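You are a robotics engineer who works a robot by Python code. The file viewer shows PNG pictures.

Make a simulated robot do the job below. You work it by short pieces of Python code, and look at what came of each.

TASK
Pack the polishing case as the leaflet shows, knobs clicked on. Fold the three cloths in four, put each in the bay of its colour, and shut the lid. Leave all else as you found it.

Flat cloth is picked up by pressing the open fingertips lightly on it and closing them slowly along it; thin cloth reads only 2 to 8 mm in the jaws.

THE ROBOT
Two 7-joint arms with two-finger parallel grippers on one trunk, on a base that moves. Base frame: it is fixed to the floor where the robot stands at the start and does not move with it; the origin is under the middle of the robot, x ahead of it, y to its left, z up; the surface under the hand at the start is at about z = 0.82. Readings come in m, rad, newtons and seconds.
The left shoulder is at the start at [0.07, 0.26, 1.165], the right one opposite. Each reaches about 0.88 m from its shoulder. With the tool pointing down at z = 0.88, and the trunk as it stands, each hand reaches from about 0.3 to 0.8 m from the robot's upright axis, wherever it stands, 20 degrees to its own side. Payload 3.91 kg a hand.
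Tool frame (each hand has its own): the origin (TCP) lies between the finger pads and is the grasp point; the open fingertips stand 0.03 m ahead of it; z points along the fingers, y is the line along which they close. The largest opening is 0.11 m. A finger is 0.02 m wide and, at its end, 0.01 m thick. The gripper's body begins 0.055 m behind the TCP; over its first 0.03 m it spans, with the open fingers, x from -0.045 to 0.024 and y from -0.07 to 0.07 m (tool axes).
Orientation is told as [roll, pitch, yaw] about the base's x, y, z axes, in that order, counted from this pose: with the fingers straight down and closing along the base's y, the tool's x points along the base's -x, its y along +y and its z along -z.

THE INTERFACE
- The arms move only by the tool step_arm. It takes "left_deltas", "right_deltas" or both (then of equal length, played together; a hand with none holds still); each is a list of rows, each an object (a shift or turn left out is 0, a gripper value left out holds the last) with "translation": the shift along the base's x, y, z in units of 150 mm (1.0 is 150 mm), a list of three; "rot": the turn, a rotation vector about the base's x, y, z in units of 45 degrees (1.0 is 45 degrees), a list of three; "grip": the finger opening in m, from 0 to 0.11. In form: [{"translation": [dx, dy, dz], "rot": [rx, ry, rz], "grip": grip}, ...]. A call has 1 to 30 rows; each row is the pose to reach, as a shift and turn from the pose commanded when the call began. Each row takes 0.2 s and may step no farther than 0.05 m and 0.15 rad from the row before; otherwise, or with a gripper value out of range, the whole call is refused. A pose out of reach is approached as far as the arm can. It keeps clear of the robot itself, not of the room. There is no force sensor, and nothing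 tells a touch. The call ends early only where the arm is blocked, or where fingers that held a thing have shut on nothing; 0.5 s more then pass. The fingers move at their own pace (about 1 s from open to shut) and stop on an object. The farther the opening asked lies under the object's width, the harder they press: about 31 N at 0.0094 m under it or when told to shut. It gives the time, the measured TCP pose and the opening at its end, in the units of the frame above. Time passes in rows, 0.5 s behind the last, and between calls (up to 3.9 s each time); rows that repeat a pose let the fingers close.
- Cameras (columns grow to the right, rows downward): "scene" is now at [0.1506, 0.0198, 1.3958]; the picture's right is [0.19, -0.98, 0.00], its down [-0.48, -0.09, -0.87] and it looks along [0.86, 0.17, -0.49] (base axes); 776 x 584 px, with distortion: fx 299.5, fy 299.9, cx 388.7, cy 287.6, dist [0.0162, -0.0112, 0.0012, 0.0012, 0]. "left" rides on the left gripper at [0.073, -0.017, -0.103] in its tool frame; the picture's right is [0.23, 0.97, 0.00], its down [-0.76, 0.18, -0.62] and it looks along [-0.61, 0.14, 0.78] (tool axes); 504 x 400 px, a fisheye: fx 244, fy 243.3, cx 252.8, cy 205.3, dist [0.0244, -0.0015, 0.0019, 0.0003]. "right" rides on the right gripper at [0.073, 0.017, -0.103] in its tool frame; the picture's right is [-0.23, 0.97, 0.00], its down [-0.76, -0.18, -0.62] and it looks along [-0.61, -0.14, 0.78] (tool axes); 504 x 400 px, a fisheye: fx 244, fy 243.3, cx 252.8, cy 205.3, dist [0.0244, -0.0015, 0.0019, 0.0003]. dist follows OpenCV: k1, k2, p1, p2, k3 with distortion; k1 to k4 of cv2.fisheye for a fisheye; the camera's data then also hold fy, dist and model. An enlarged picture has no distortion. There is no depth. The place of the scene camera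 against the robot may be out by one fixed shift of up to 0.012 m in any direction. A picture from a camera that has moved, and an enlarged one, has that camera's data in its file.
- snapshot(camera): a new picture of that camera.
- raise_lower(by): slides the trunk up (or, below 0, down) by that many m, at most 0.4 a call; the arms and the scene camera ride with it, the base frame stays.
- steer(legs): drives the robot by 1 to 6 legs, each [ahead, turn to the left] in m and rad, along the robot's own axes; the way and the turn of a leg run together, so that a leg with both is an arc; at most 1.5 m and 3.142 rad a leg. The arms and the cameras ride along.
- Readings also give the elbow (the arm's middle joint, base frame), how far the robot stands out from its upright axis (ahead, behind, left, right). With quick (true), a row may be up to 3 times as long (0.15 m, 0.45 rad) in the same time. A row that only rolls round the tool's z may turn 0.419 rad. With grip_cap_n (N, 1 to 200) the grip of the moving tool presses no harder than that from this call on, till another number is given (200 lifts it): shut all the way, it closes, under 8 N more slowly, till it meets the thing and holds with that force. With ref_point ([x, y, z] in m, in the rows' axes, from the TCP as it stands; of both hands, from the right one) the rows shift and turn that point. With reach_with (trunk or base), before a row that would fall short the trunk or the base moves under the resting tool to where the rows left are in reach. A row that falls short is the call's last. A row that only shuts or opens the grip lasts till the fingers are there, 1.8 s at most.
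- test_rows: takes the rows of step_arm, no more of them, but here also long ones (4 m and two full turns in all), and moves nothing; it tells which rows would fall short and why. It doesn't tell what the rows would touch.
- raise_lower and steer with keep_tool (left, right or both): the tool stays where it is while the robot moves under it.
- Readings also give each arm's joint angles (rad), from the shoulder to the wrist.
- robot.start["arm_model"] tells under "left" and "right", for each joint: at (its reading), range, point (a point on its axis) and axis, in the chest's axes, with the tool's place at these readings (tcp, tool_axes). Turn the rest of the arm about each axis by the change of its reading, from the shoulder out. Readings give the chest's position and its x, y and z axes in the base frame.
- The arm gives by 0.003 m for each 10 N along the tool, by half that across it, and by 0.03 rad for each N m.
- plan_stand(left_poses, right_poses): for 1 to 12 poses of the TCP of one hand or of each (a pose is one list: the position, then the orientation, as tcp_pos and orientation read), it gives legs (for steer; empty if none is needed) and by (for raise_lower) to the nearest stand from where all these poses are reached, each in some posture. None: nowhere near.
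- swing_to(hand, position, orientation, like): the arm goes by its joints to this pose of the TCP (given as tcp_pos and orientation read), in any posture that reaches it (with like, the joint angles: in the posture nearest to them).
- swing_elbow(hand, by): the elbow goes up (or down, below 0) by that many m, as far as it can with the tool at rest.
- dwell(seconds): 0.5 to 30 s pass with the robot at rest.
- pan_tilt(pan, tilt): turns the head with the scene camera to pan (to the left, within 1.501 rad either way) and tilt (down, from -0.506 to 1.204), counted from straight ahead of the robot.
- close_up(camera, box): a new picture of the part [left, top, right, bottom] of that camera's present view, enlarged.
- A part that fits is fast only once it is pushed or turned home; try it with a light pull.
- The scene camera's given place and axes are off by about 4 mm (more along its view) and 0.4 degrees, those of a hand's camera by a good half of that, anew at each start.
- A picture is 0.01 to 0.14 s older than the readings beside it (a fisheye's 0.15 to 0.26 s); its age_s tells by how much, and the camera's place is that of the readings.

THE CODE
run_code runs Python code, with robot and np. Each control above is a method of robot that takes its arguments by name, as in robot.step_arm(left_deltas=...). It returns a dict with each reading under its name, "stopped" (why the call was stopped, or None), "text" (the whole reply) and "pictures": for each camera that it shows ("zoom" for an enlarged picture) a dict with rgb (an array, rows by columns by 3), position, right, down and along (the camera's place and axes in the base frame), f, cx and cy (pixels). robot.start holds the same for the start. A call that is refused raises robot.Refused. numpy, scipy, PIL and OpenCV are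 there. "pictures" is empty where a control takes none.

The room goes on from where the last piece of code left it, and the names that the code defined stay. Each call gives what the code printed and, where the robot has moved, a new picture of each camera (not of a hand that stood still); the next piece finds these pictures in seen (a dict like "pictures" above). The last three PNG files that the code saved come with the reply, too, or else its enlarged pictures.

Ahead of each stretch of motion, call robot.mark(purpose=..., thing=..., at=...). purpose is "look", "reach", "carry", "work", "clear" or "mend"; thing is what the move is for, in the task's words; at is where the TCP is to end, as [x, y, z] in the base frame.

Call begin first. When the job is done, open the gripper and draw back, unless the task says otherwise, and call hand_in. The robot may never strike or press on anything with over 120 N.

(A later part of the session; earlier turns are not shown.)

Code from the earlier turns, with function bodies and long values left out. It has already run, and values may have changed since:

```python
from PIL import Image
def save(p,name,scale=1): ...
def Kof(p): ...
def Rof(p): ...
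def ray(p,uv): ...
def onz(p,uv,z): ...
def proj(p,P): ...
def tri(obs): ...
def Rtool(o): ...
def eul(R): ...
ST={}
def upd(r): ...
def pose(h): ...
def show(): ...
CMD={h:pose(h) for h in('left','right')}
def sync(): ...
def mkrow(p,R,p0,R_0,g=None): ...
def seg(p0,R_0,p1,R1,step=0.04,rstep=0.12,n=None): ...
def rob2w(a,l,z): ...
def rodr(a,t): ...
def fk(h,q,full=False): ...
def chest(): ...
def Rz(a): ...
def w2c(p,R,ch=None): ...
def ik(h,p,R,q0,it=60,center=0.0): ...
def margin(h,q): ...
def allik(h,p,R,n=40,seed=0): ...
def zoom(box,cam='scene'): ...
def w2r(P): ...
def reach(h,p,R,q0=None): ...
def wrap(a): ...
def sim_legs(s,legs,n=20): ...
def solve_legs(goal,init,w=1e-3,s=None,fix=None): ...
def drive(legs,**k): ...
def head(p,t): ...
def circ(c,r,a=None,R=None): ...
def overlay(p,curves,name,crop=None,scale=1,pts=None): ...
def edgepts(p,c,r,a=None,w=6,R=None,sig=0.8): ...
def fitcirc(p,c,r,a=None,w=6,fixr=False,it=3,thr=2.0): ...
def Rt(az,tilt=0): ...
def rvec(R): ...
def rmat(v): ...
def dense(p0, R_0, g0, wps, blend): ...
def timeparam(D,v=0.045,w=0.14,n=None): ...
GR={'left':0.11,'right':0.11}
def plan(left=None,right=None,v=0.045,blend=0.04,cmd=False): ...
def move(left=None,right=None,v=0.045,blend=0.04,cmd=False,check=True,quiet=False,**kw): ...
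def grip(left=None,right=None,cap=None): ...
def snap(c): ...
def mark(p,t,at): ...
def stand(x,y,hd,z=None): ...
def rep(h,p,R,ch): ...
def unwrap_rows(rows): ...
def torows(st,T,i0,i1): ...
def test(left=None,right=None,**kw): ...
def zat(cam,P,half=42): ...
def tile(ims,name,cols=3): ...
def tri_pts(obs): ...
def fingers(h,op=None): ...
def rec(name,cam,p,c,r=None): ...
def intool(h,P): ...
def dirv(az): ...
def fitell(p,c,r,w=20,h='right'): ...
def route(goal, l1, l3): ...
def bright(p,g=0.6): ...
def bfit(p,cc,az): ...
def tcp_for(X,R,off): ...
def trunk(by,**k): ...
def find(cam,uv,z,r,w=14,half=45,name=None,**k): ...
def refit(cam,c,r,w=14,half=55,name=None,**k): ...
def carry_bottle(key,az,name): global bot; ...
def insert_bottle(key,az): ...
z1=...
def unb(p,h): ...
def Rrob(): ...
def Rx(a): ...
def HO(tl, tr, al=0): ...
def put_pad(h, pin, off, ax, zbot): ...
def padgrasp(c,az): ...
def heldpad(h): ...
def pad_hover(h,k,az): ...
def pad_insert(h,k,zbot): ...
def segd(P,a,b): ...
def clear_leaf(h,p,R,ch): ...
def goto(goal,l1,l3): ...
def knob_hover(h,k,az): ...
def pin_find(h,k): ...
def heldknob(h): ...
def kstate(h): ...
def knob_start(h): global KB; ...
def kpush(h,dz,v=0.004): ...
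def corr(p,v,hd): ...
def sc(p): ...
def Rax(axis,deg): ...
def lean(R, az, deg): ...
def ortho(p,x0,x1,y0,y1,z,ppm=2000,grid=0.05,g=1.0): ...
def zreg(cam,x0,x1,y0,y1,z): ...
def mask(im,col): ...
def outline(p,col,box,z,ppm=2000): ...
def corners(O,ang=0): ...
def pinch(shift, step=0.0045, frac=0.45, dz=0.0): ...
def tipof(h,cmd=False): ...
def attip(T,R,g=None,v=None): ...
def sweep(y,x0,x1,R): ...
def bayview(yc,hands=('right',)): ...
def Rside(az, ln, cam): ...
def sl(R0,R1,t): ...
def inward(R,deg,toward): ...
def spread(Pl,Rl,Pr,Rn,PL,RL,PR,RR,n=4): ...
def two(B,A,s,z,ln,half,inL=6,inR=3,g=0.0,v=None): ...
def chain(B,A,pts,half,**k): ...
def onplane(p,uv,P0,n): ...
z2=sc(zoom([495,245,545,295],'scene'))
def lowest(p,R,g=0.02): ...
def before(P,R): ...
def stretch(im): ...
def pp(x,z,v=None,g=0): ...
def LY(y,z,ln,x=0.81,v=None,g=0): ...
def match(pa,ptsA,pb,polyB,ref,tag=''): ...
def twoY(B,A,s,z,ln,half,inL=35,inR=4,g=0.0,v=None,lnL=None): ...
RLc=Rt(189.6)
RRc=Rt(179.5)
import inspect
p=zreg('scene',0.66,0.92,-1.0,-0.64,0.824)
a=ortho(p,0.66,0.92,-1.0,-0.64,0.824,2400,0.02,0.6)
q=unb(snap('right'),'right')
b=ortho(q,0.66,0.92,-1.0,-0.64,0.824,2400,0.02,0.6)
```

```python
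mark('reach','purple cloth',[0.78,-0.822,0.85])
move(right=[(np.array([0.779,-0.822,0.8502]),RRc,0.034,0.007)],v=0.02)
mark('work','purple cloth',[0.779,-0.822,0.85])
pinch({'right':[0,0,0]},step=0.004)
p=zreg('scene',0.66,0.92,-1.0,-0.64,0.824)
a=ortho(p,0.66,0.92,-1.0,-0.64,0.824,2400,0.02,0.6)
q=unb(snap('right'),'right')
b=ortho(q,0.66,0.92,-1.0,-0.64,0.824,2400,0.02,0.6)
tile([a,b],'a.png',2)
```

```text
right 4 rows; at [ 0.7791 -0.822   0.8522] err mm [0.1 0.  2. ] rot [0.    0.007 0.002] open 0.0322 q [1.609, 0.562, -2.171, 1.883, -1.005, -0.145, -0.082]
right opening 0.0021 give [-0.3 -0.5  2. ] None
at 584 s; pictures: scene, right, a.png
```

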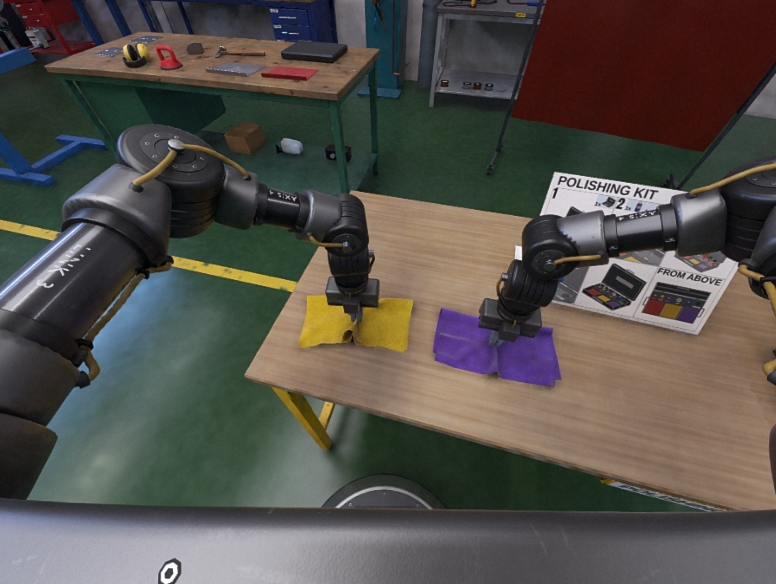

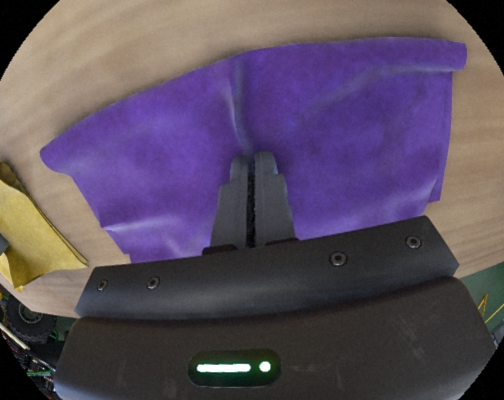

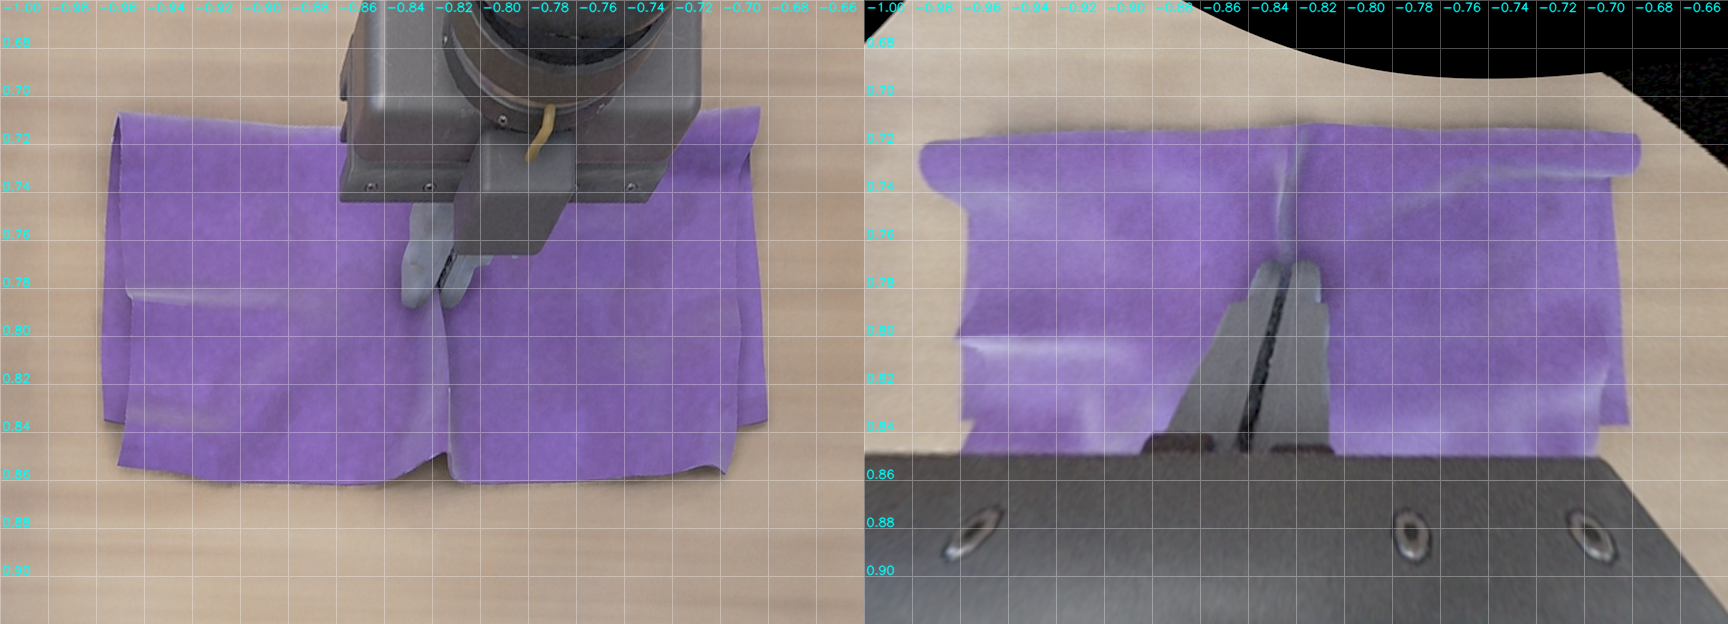

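```python
mark('mend','purple cloth',[0.779,-0.822,0.848])
P=np.array([0.779,-0.822,0.8502])
rows=[{'grip':float(g)} for g in (0.008,0.014,0.02,0.026,0.028,0.028)]
upd(robot.step_arm(right_deltas=rows));GR['right']=0.028
move(right=[(P+[0,0,0.010],RRc,0.030,0.01),(P+[0,0,0.012],RRc,0.06,0.01),(P+[0,0,0.011],RRc,0.06,0.004),(P+[0,0,-0.004],RRc,0.06,0.005)],v=0.01,blend=0.002)
def pv(name='a.png'):
    p=zreg('scene',0.66,0.92,-1.0,-0.64,0.824)
    a=ortho(p,0.66,0.92,-1.0,-0.64,0.824,2400,0.02,0.6)
    q=unb(snap('right'),'right')
    b=ortho(q,0.66,0.92,-1.0,-0.64,0.824,2400,0.02,0.6)
    tile([a,b],name,2)
pv('a.png')
pinch({'right':[0,0,0]},step=0.004)
pv('b.png')
```

```text
right 6 rows; at [ 0.7792 -0.8219  0.852 ] err mm [0.2 0.1 5.8] rot [ 0.002  0.004 -0.002] open 0.0597 q [1.6, 0.564, -2.162, 1.873, -1.011, -0.14, -0.087]
right opening 0.0104 give [ 0.1 -0.7  5.8] None
at 592 s; pictures: scene, right, a.png, b.png
```

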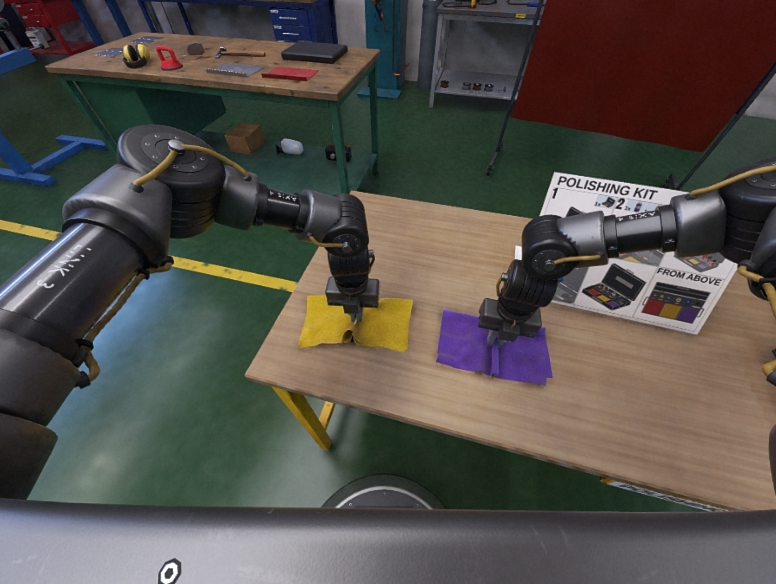

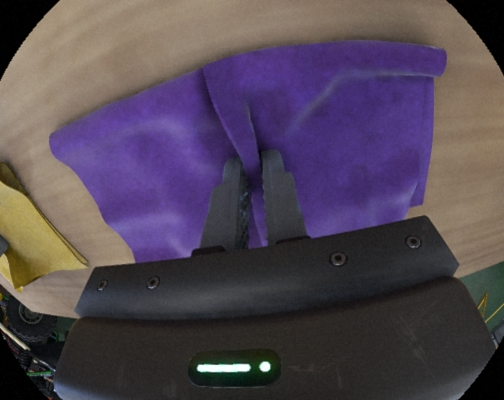

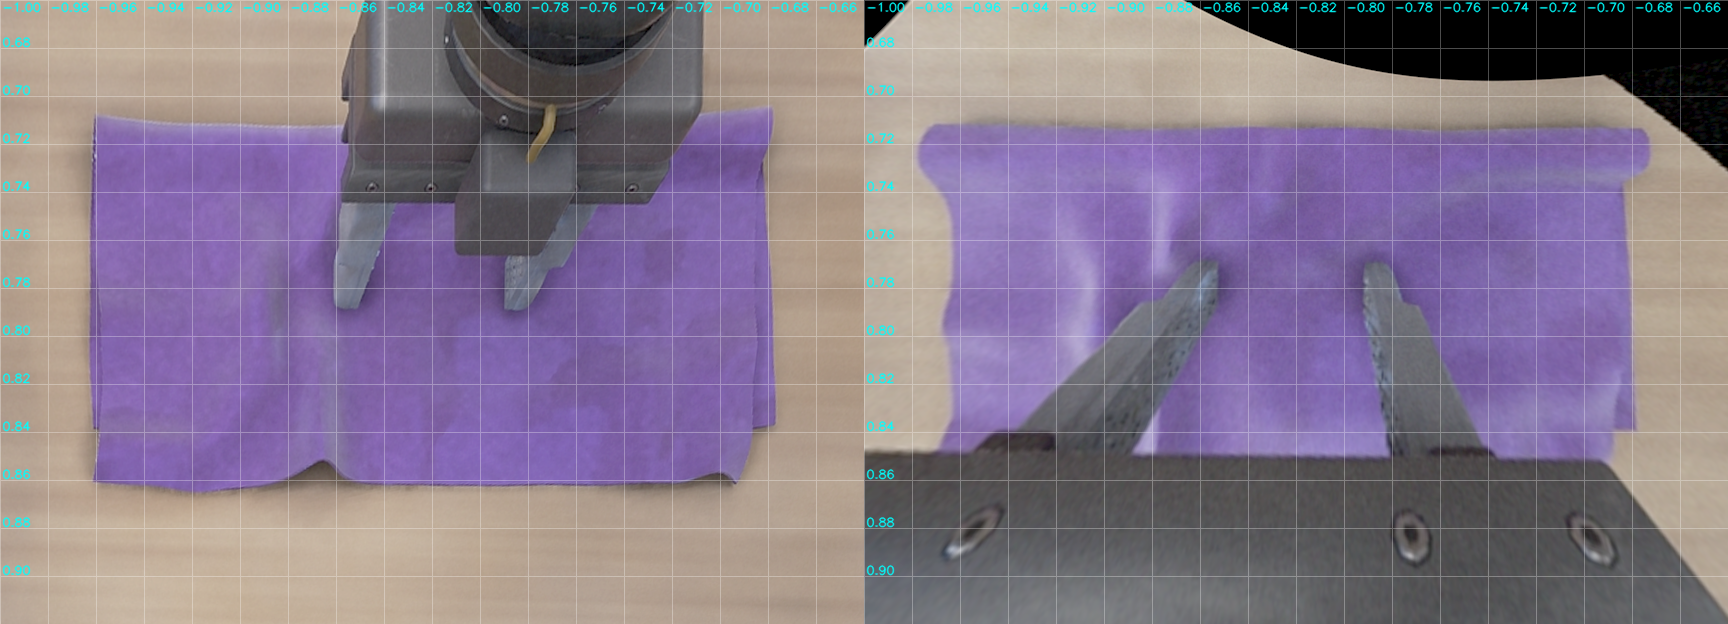

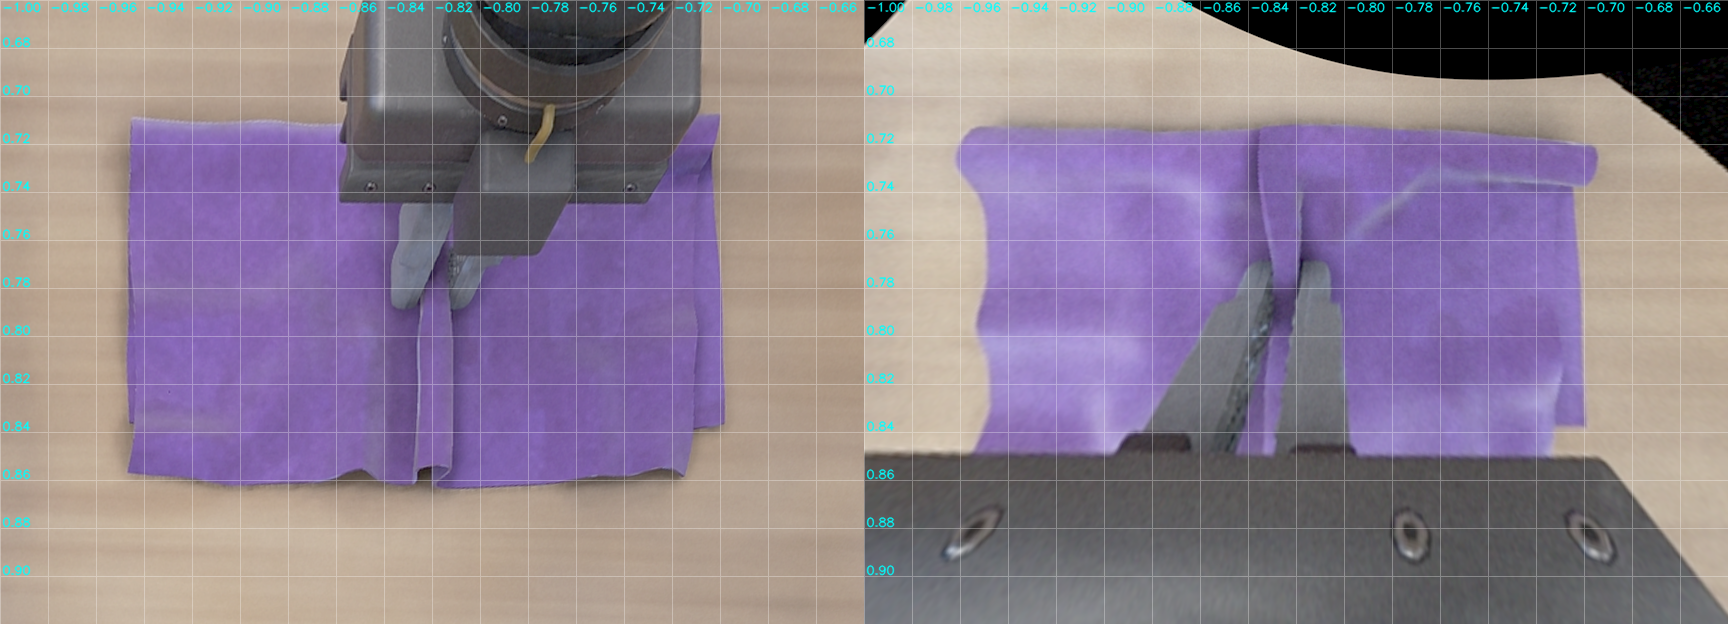

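```python
a=zat('scene',[0.82,-0.825,0.83],28) if False else None
p=snap('scene');uv=proj(p,[[0.82,-0.825,0.83]])[0];print(uv)
z1=zoom([uv[0]-35,uv[1]-32,uv[0]+35,uv[1]+28],'scene')
q=snap('right');z2=zoom([200,50,300,250],'right')
tile([bright(z1['rgb']) if False else (255*(z1['rgb']/255.)**0.6).astype(np.uint8),(255*(z2['rgb']/255.)**0.6).astype(np.uint8)],'a.png',2)
```

```text
498.85441819222194
Traceback (most recent call last):
  File "code237", line 3, in <module>
    z1=zoom([uv[0]-35,uv[1]-32,uv[0]+35,uv[1]+28],'scene')
             ~~^^^
IndexError: invalid index to scalar variable.
at 592 s; pictures: none, as the robot has not moved
```

```python
p=snap('scene');uv=np.ravel(proj(p,[[0.82,-0.825,0.83]]));print(uv)
z1=zoom([uv[0]-35,uv[1]-32,uv[0]+35,uv[1]+28],'scene')
q=snap('right');z2=zoom([190,50,310,250],'right')
gam=lambda im,g=0.6:(255*(im/255.)**g).astype(np.uint8)
tile([gam(z1['rgb']),gam(z2['rgb'])],'a.png',2)
```

```text
[498.8544 357.3607]
at 592 s; pictures: a.png
```

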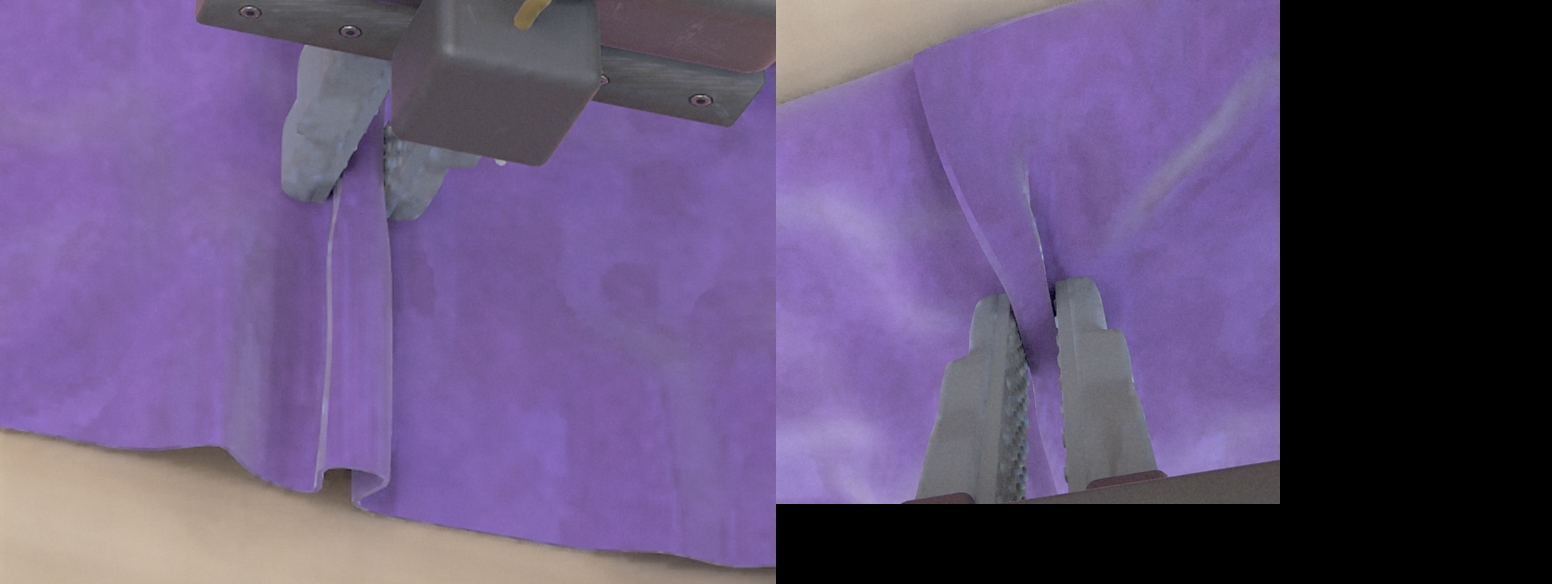

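```python
mark('mend','purple cloth',[0.779,-0.827,0.848])
move(right=[(np.array([0.779,-0.822,0.8565]),RRc,0.0,0.006)],v=0.01,quiet=True)
grip(right=0.016)
move(right=[(np.array([0.779,-0.827,0.858]),RRc,0.03,0.004)],v=0.004)
pv('a.png')
```

```text
right opening 0.0159 None
right 2 rows; at [ 0.7797 -0.8264  0.8546] err mm [ 0.7  0.6 -3.4] rot [-0.    -0.004 -0.007] open 0.0298 q [1.623, 0.546, -2.185, 1.881, -0.995, -0.122, -0.061]
at 594 s; pictures: scene, right, a.png
```

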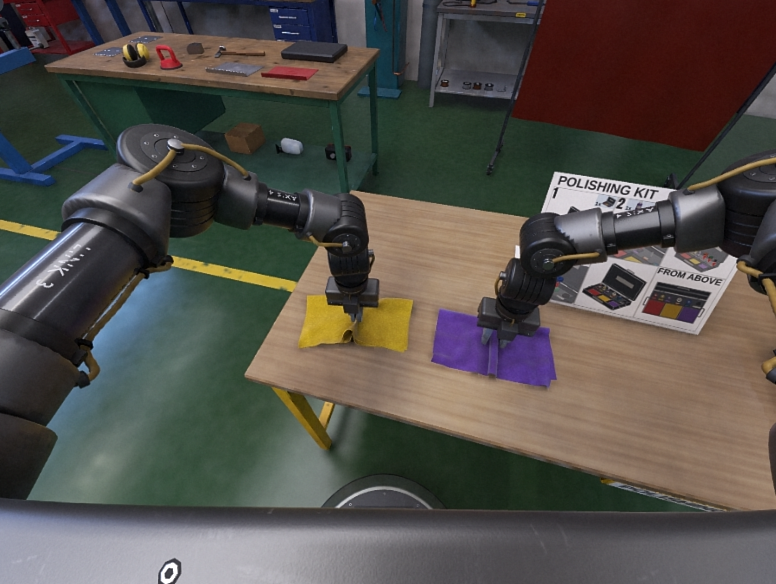

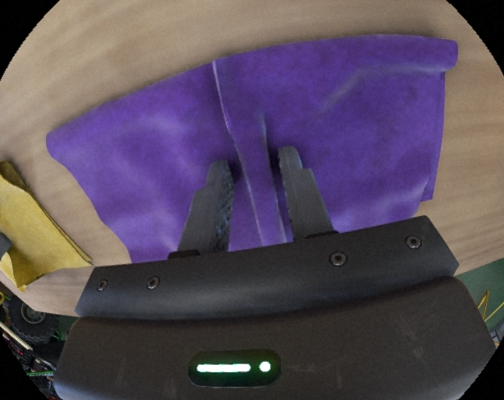

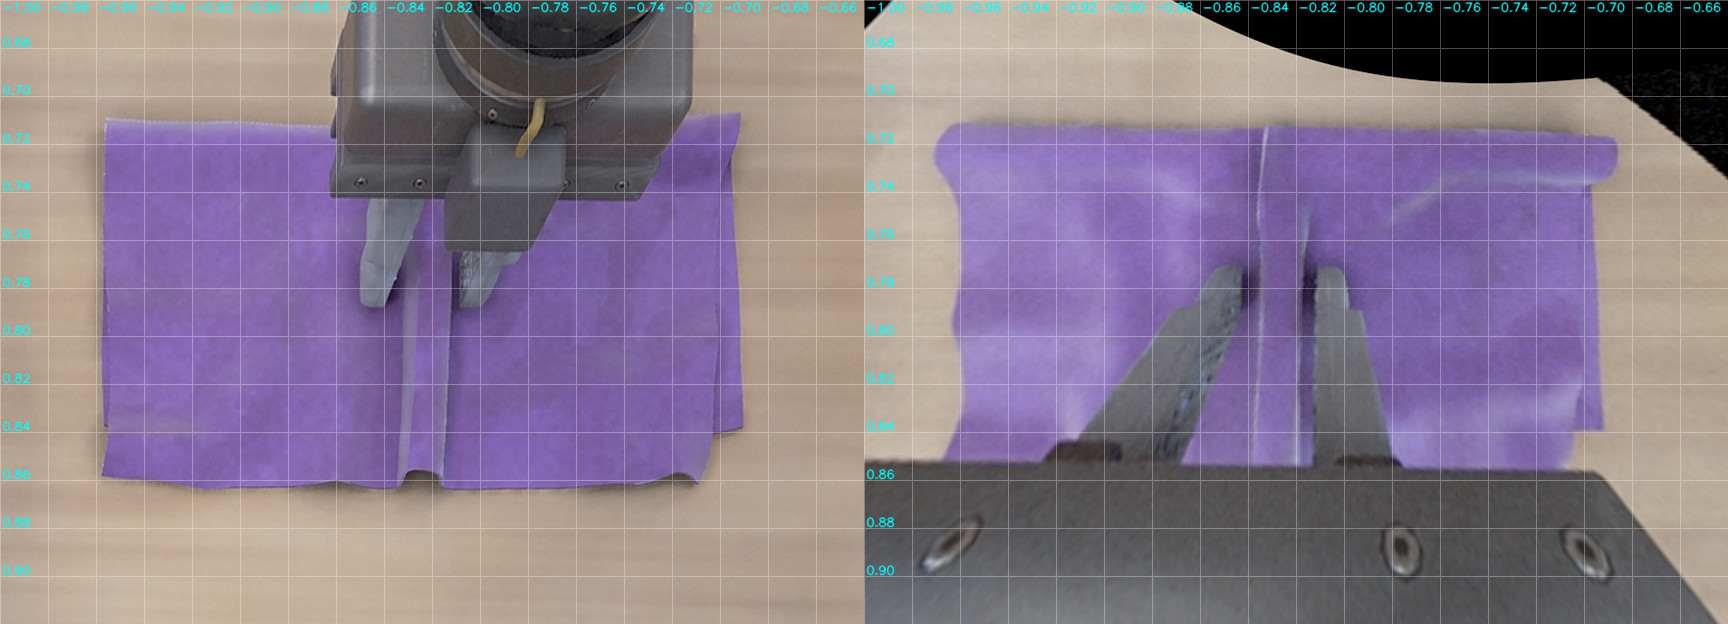

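```python
mark('work','purple cloth',[0.779,-0.832,0.848])
move(right=[(np.array([0.779,-0.8315,0.859]),RRc,0.036,0.004),(np.array([0.779,-0.832,0.847]),RRc,0.036,0.005)],v=0.005,blend=0.001)
pinch({'right':[0,0,0]},step=0.004)
pv('a.png')
z1=zoom([uv[0]-35,uv[1]-32,uv[0]+35,uv[1]+28],'scene');z2=zoom([190,50,310,250],'right')
tile([gam(z1['rgb']),gam(z2['rgb'])],'b.png',2)
```

```text
right 5 rows; at [ 0.7788 -0.8328  0.852 ] err mm [-0.2 -0.8  5. ] rot [-0.002  0.002  0.007] open 0.0351 q [1.613, 0.532, -2.178, 1.866, -0.995, -0.127, -0.072]
right opening 0.0059 give [-0.5  0.3  5. ] None
at 604 s; pictures: scene, right, a.png, b.png
```

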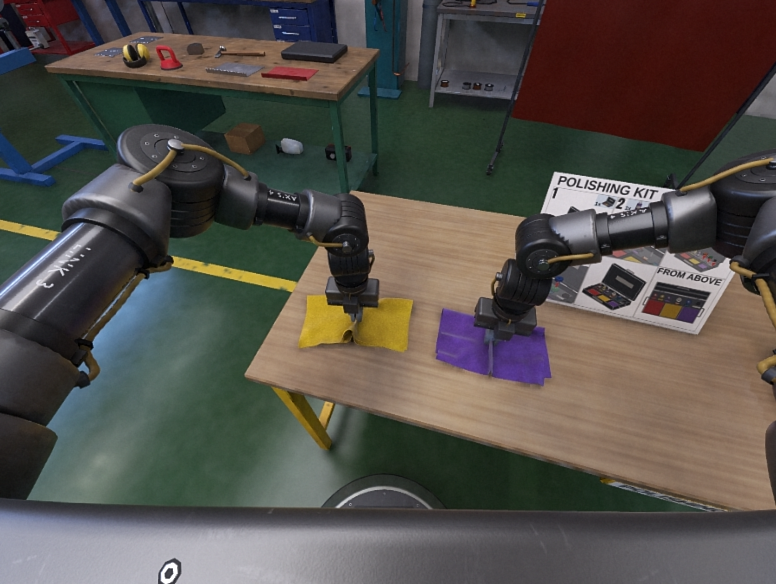

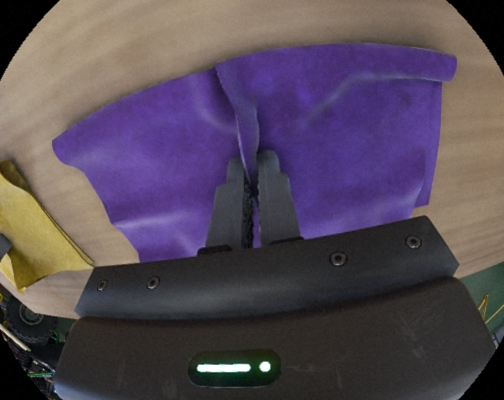

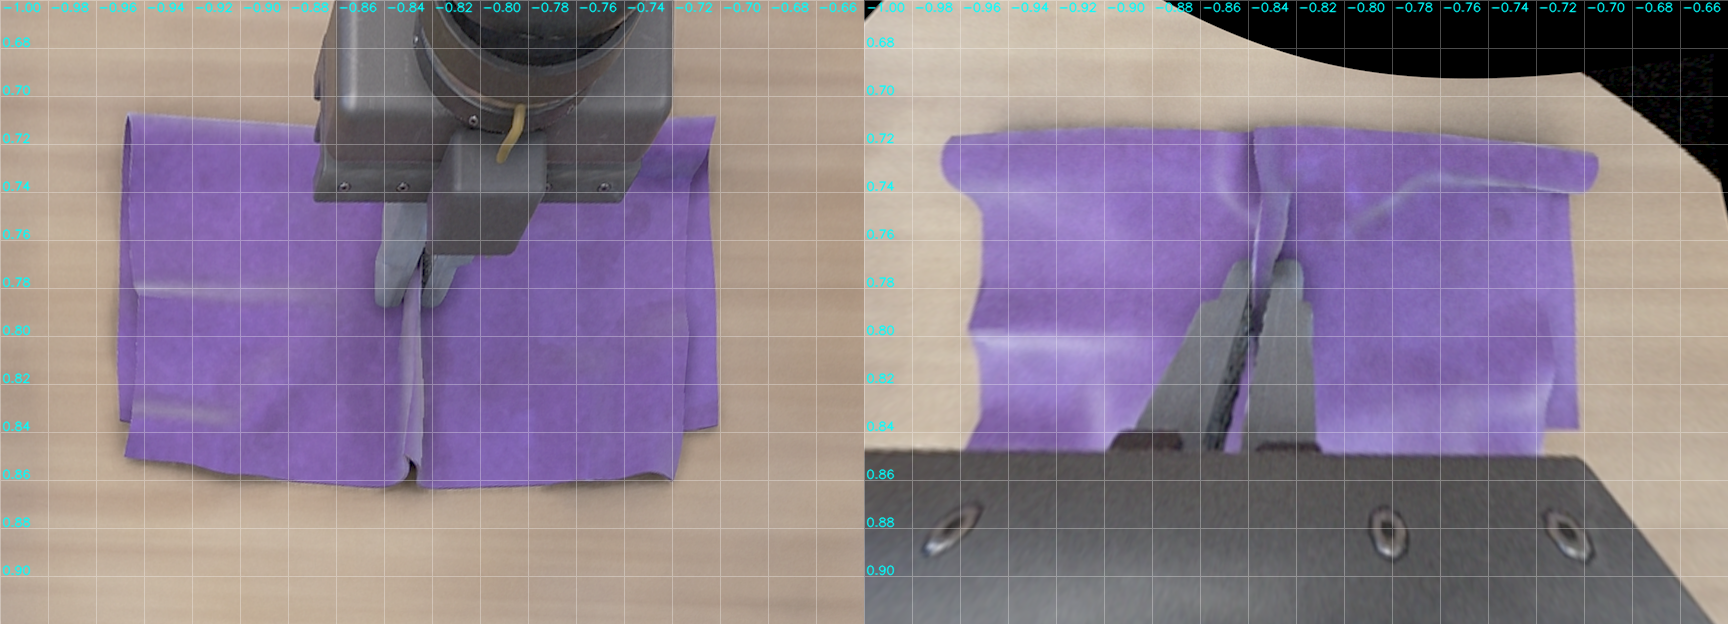

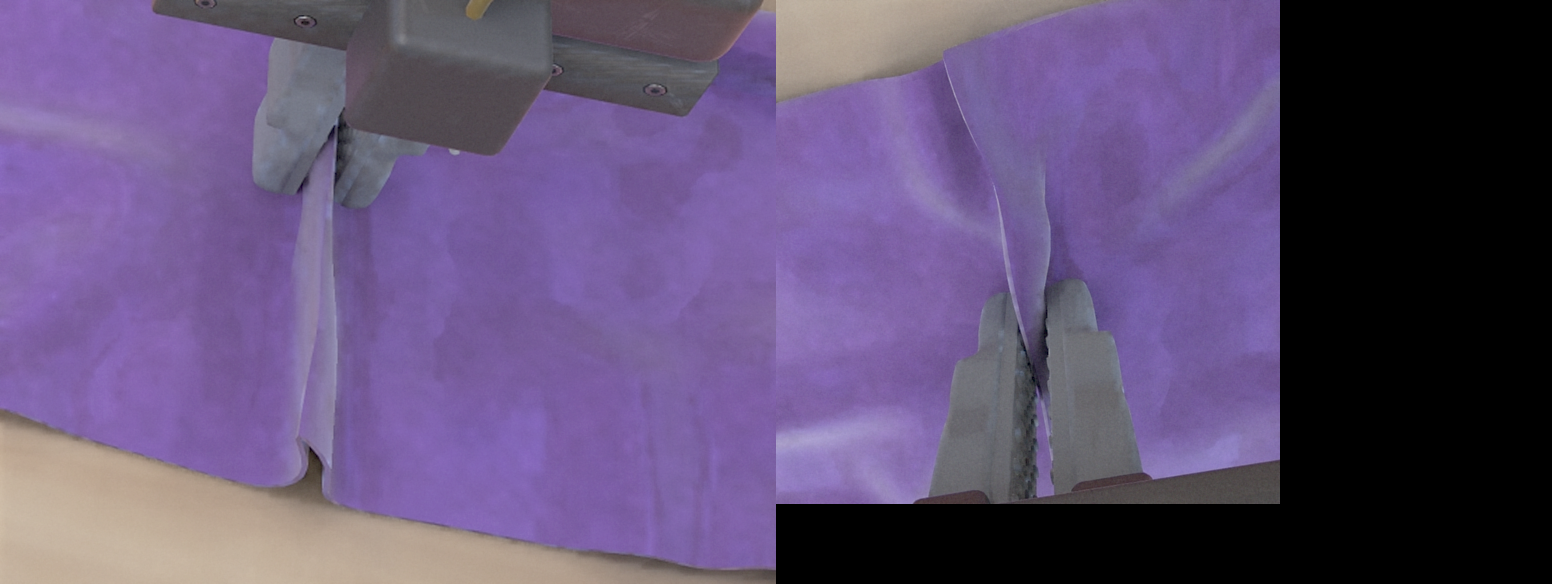

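```python
mark('carry','yellow and purple cloths',[0.779,-0.832,0.882])
PL=CMD['left'][0].copy();print(PL)
move(left=[(np.array([PL[0],PL[1],0.858]),RLc,0.0,0.003),(np.array([PL[0],PL[1],0.882]),RLc,0.0,0.008)],right=[(np.array([0.779,-0.832,0.858]),RRc,0.0,0.003),(np.array([0.779,-0.832,0.882]),RRc,0.0,0.008)],v=0.008,blend=0.001)
pv('a.png')
p=zreg('scene',0.68,0.90,-1.30,-1.0,0.83)
Image.fromarray(gam(p['rgb'])).save('b.png')
```

```text
[ 0.7873 -1.1519  0.8524]
left 7 rows; at [ 0.7862 -1.1526  0.8806] err mm [-1.1 -0.7 -1.4] rot [ 0.002  0.002 -0.002] open 0.0038 q [1.646, 0.072, -2.124, 1.501, -1.028, 0.11, -0.178]
right 7 rows; at [ 0.7791 -0.8325  0.8768] err mm [ 0.1 -0.5 -5.2] rot [-0.002 -0.009  0.002] open 0.003 q [1.662, 0.548, -2.155, 1.909, -1.035, -0.087, -0.04]
at 606 s; pictures: scene, right, left, a.png, b.png
```

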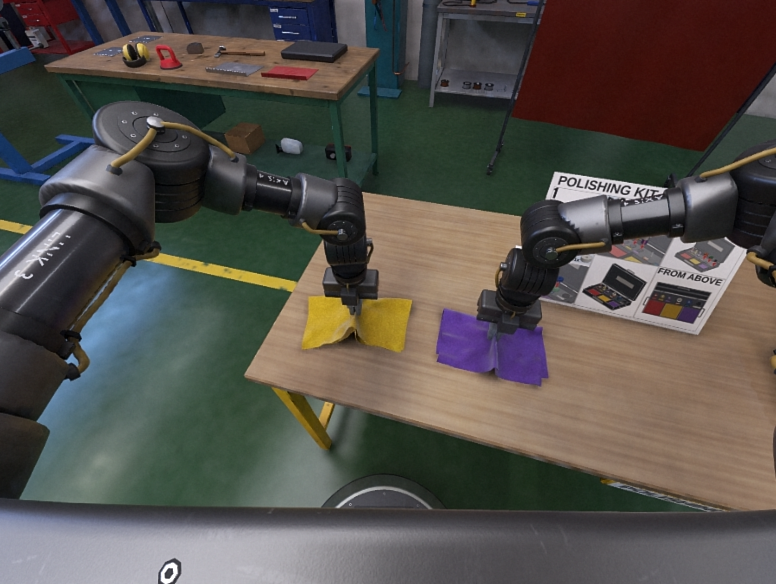

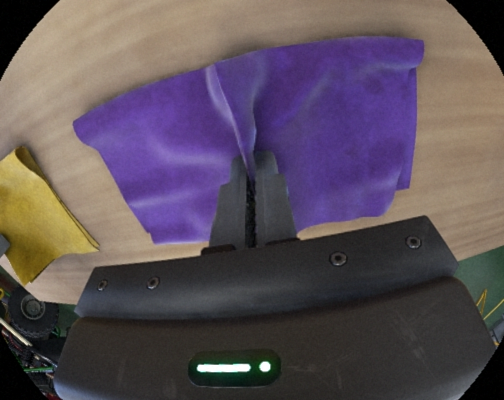

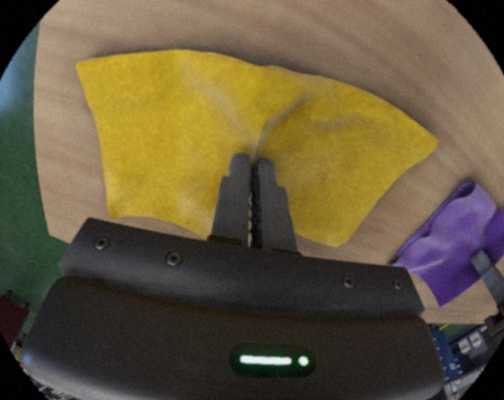

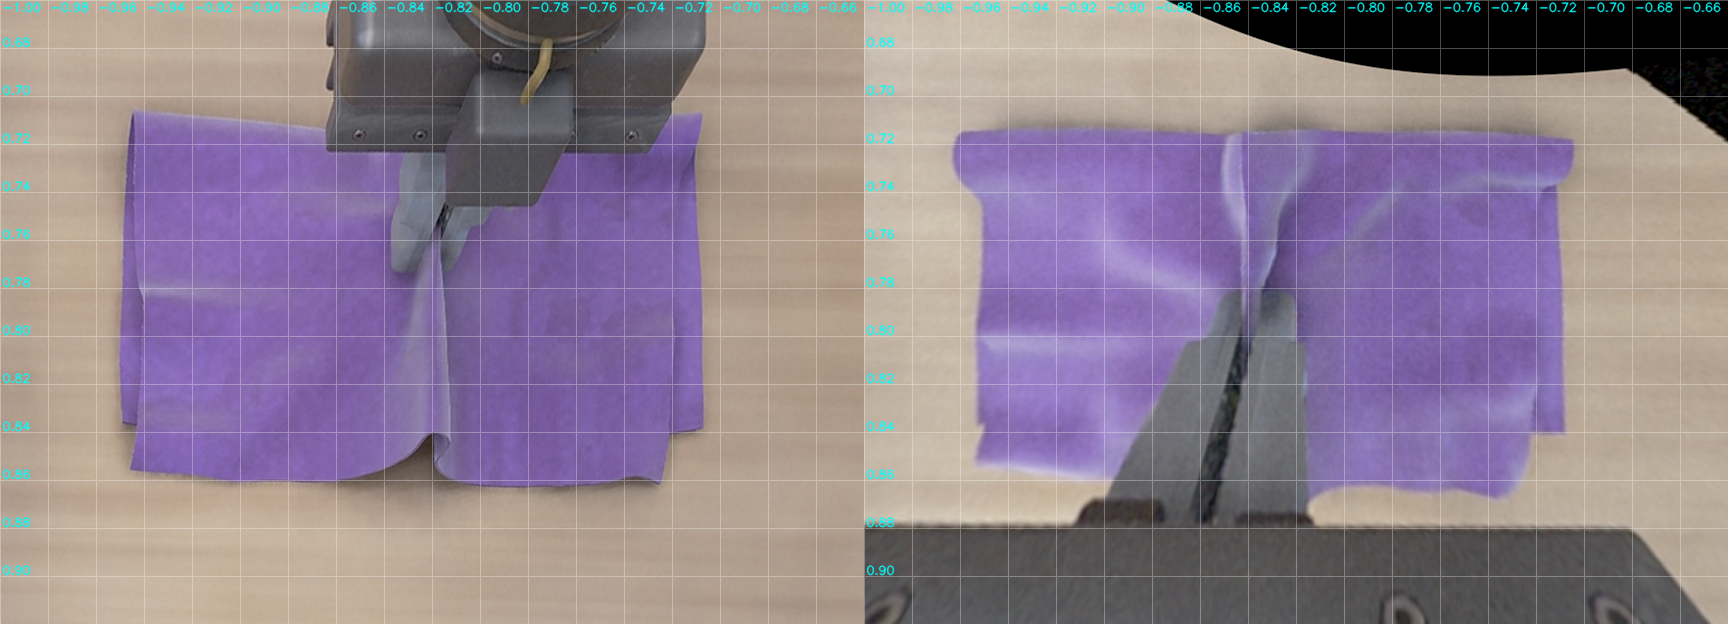

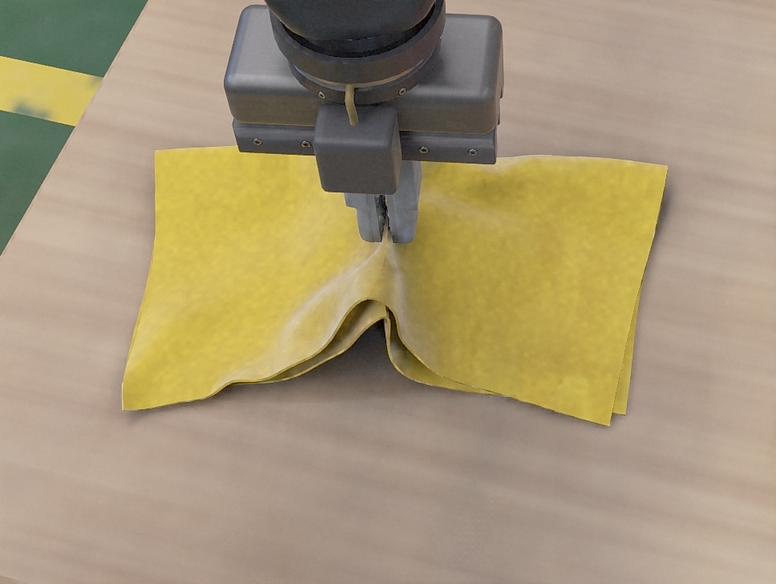

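```python
move(left=[(np.array([PL[0],PL[1],0.905]),RLc,0.0,0.01)],right=[(np.array([0.779,-0.832,0.905]),RRc,0.0,0.01)],v=0.01)
pv('a.png')
p=zreg('scene',0.72,0.88,-0.93,-0.73,0.84)
Image.fromarray(gam(p['rgb'])).save('b.png')
```

```text
left 4 rows; at [ 0.7873 -1.1518  0.9047] err mm [ 0.   0.1 -0.3] rot [ 0.002  0.002 -0.002] open 0.0038 q [1.689, 0.084, -2.096, 1.541, -1.058, 0.131, -0.157]
right 4 rows; at [ 0.7791 -0.8314  0.9045] err mm [ 0.1  0.6 -0.5] rot [ 0.004 -0.    -0.   ] open 0.003 q [1.719, 0.56, -2.135, 1.96, -1.079, -0.059, -0.002]
at 607 s; pictures: scene, right, left, a.png, b.png
```

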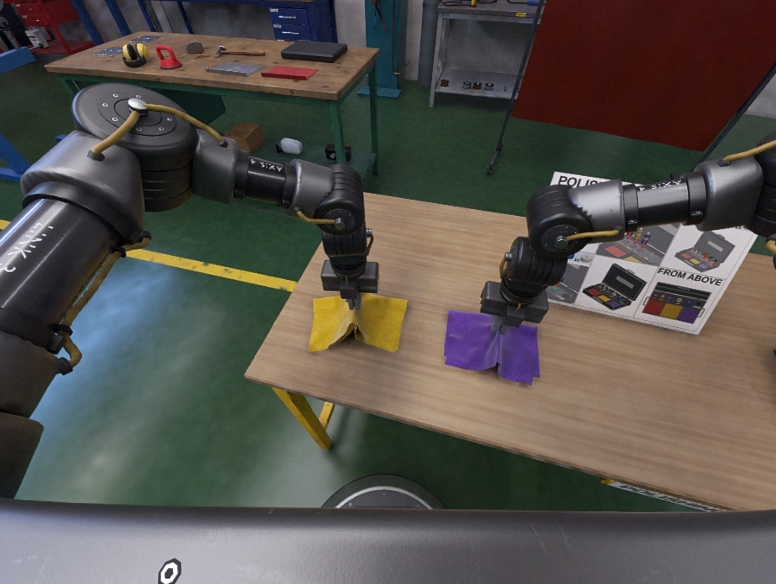

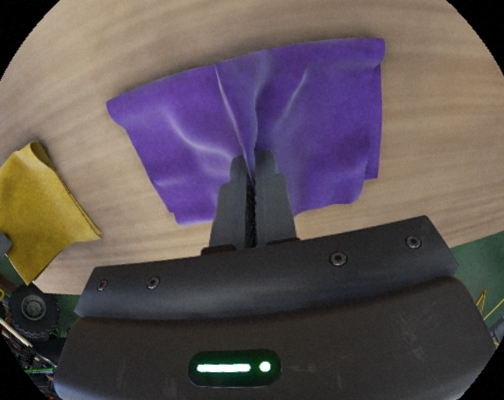

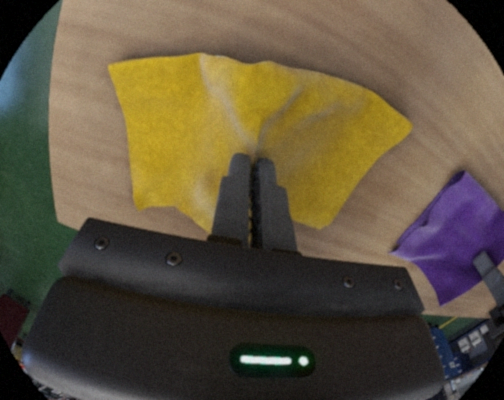

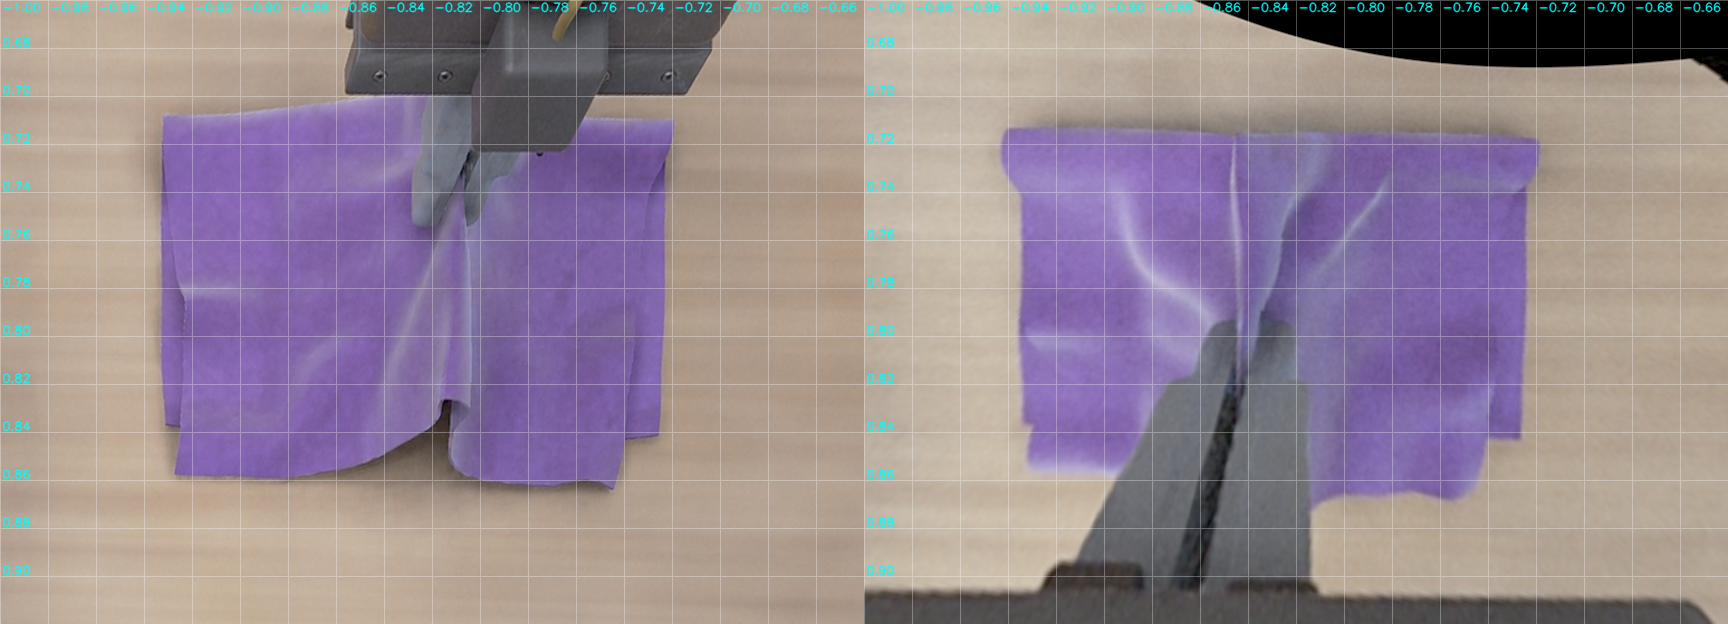

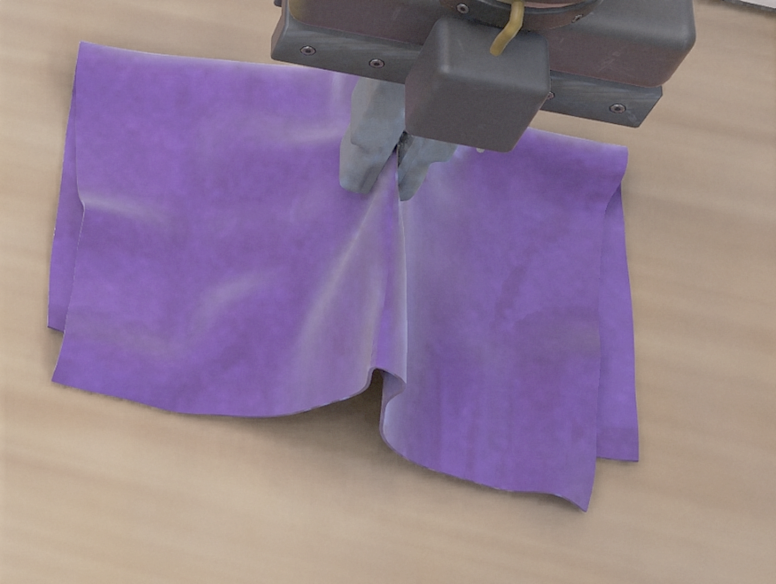

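```python
hd=np.degrees(ST['robot x, y, heading'][2])%360;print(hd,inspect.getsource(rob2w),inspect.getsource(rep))
Lc=np.array(rob2w(0.49,0.12,1.12));Rc=np.array(rob2w(0.47,-0.27,1.12));print(Lc,Rc)
mark('carry','yellow and purple cloths',list(Lc))
move(left=[(np.array([PL[0],PL[1],0.99]),RLc,0.0,0.02),(np.array([PL[0],PL[1]+0.005,1.04]),RLc,0.0,0.03),(Lc,Rt(hd+15),0.0,0.03)],
     right=[(np.array([0.779,-0.832,0.99]),RRc,0.0,0.02),(np.array([0.78,-0.828,1.04]),RRc,0.0,0.03),(Rc,Rt(hd),0.0,0.03)],v=0.03,blend=0.02)
```

```text
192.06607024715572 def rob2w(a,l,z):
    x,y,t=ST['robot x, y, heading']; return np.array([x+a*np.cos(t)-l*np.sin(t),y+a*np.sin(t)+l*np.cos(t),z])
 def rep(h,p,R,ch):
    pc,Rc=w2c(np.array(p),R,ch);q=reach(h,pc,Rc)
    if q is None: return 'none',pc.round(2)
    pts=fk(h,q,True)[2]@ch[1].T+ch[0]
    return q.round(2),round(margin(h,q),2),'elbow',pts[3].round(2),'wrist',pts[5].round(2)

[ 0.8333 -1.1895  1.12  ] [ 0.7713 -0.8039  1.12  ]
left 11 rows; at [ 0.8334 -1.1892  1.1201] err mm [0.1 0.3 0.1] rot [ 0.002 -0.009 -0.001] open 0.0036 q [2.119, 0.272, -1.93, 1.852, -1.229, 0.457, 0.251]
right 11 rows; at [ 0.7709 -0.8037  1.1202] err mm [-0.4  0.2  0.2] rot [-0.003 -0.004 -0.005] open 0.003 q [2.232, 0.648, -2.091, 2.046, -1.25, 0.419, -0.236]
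at 610 s; pictures: scene, right, left
```

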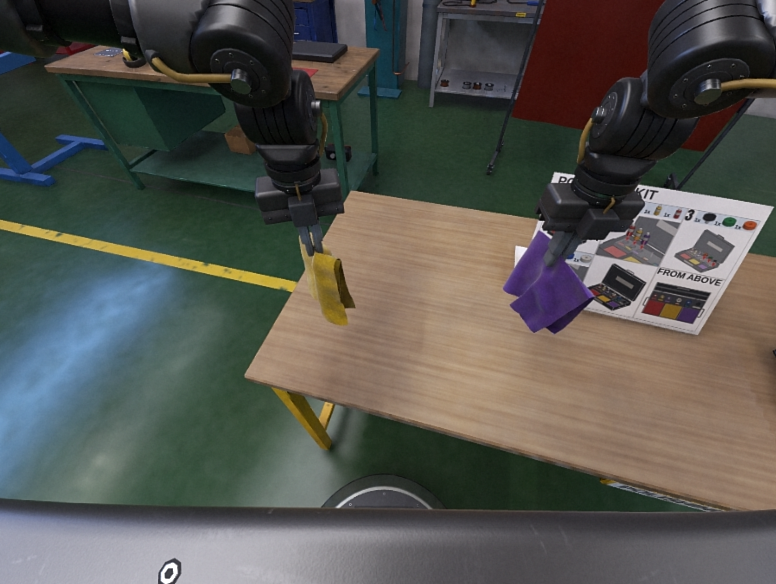

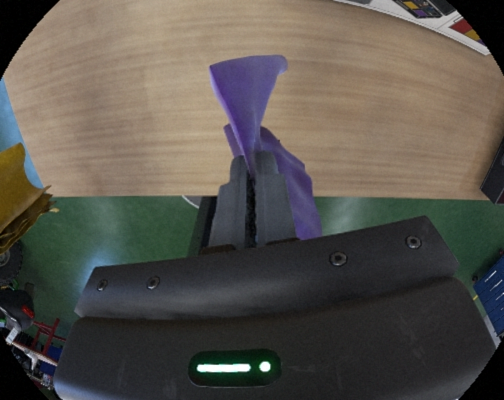

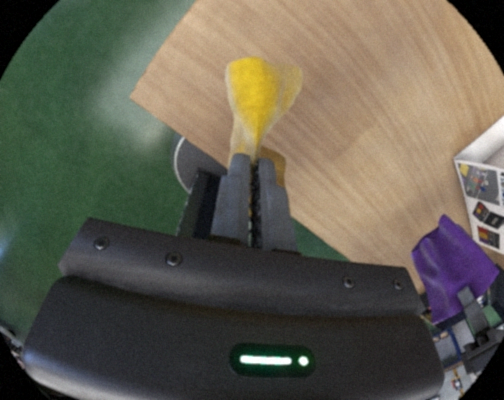

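```python
def zpt(cam,P,hw,hh):
    p=snap(cam);uv=np.ravel(proj(p,[list(P)]));H,W=p['rgb'].shape[:2]
    return zoom([max(0,uv[0]-hw),max(0,uv[1]-hh),min(W,uv[0]+hw),min(H,uv[1]+hh)],cam)
a=zpt('scene',Lc+[0,0,-0.085],70,65);b=zpt('scene',Rc+[0,0,-0.085],70,65)
c=zpt('left',Rc+[0,0,-0.085],70,70);d=zpt('right',Lc+[0,0,-0.085],70,70)
tile([gam(x['rgb'],0.7) for x in(a,b,d,c)],'a.png',2)
goal=(1.33,0.10,160)
for l1,l3 in((-0.2,0.2),(-0.15,0.15),(-0.1,0.12)):
    legs=route(goal,l1,l3);print(np.round(legs,3))
    S=sim_legs(ST['robot x, y, heading'],legs,8);print(np.round(S,2)[::2])
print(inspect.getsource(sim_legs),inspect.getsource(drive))
```

```text
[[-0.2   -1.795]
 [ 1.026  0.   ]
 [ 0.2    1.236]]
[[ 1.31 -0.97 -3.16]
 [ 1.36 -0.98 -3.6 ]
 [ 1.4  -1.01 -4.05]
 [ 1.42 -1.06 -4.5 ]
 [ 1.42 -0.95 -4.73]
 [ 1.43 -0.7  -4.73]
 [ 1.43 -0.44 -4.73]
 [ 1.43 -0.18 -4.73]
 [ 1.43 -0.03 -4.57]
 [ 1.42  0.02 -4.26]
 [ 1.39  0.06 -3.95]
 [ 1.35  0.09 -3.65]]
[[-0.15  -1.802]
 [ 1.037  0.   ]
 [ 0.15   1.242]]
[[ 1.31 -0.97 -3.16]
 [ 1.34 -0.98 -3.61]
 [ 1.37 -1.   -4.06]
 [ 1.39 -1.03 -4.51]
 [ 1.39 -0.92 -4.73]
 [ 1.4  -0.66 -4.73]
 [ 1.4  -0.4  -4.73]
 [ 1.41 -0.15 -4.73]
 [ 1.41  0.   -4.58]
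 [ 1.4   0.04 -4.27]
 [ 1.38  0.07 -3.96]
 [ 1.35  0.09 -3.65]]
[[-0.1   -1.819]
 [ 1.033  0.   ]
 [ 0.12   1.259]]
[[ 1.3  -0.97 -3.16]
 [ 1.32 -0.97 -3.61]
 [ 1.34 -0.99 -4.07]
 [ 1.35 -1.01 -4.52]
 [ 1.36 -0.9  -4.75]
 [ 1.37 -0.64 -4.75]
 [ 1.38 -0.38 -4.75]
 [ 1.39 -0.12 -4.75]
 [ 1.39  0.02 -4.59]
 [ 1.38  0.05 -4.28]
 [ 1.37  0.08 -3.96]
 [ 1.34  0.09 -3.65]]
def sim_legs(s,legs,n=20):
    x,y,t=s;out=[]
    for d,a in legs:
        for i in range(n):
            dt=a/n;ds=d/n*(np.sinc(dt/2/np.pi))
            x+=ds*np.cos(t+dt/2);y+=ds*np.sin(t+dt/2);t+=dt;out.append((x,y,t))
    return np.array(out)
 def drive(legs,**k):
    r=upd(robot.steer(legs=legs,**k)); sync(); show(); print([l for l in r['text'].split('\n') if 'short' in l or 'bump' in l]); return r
at 613 s; pictures: a.png
```

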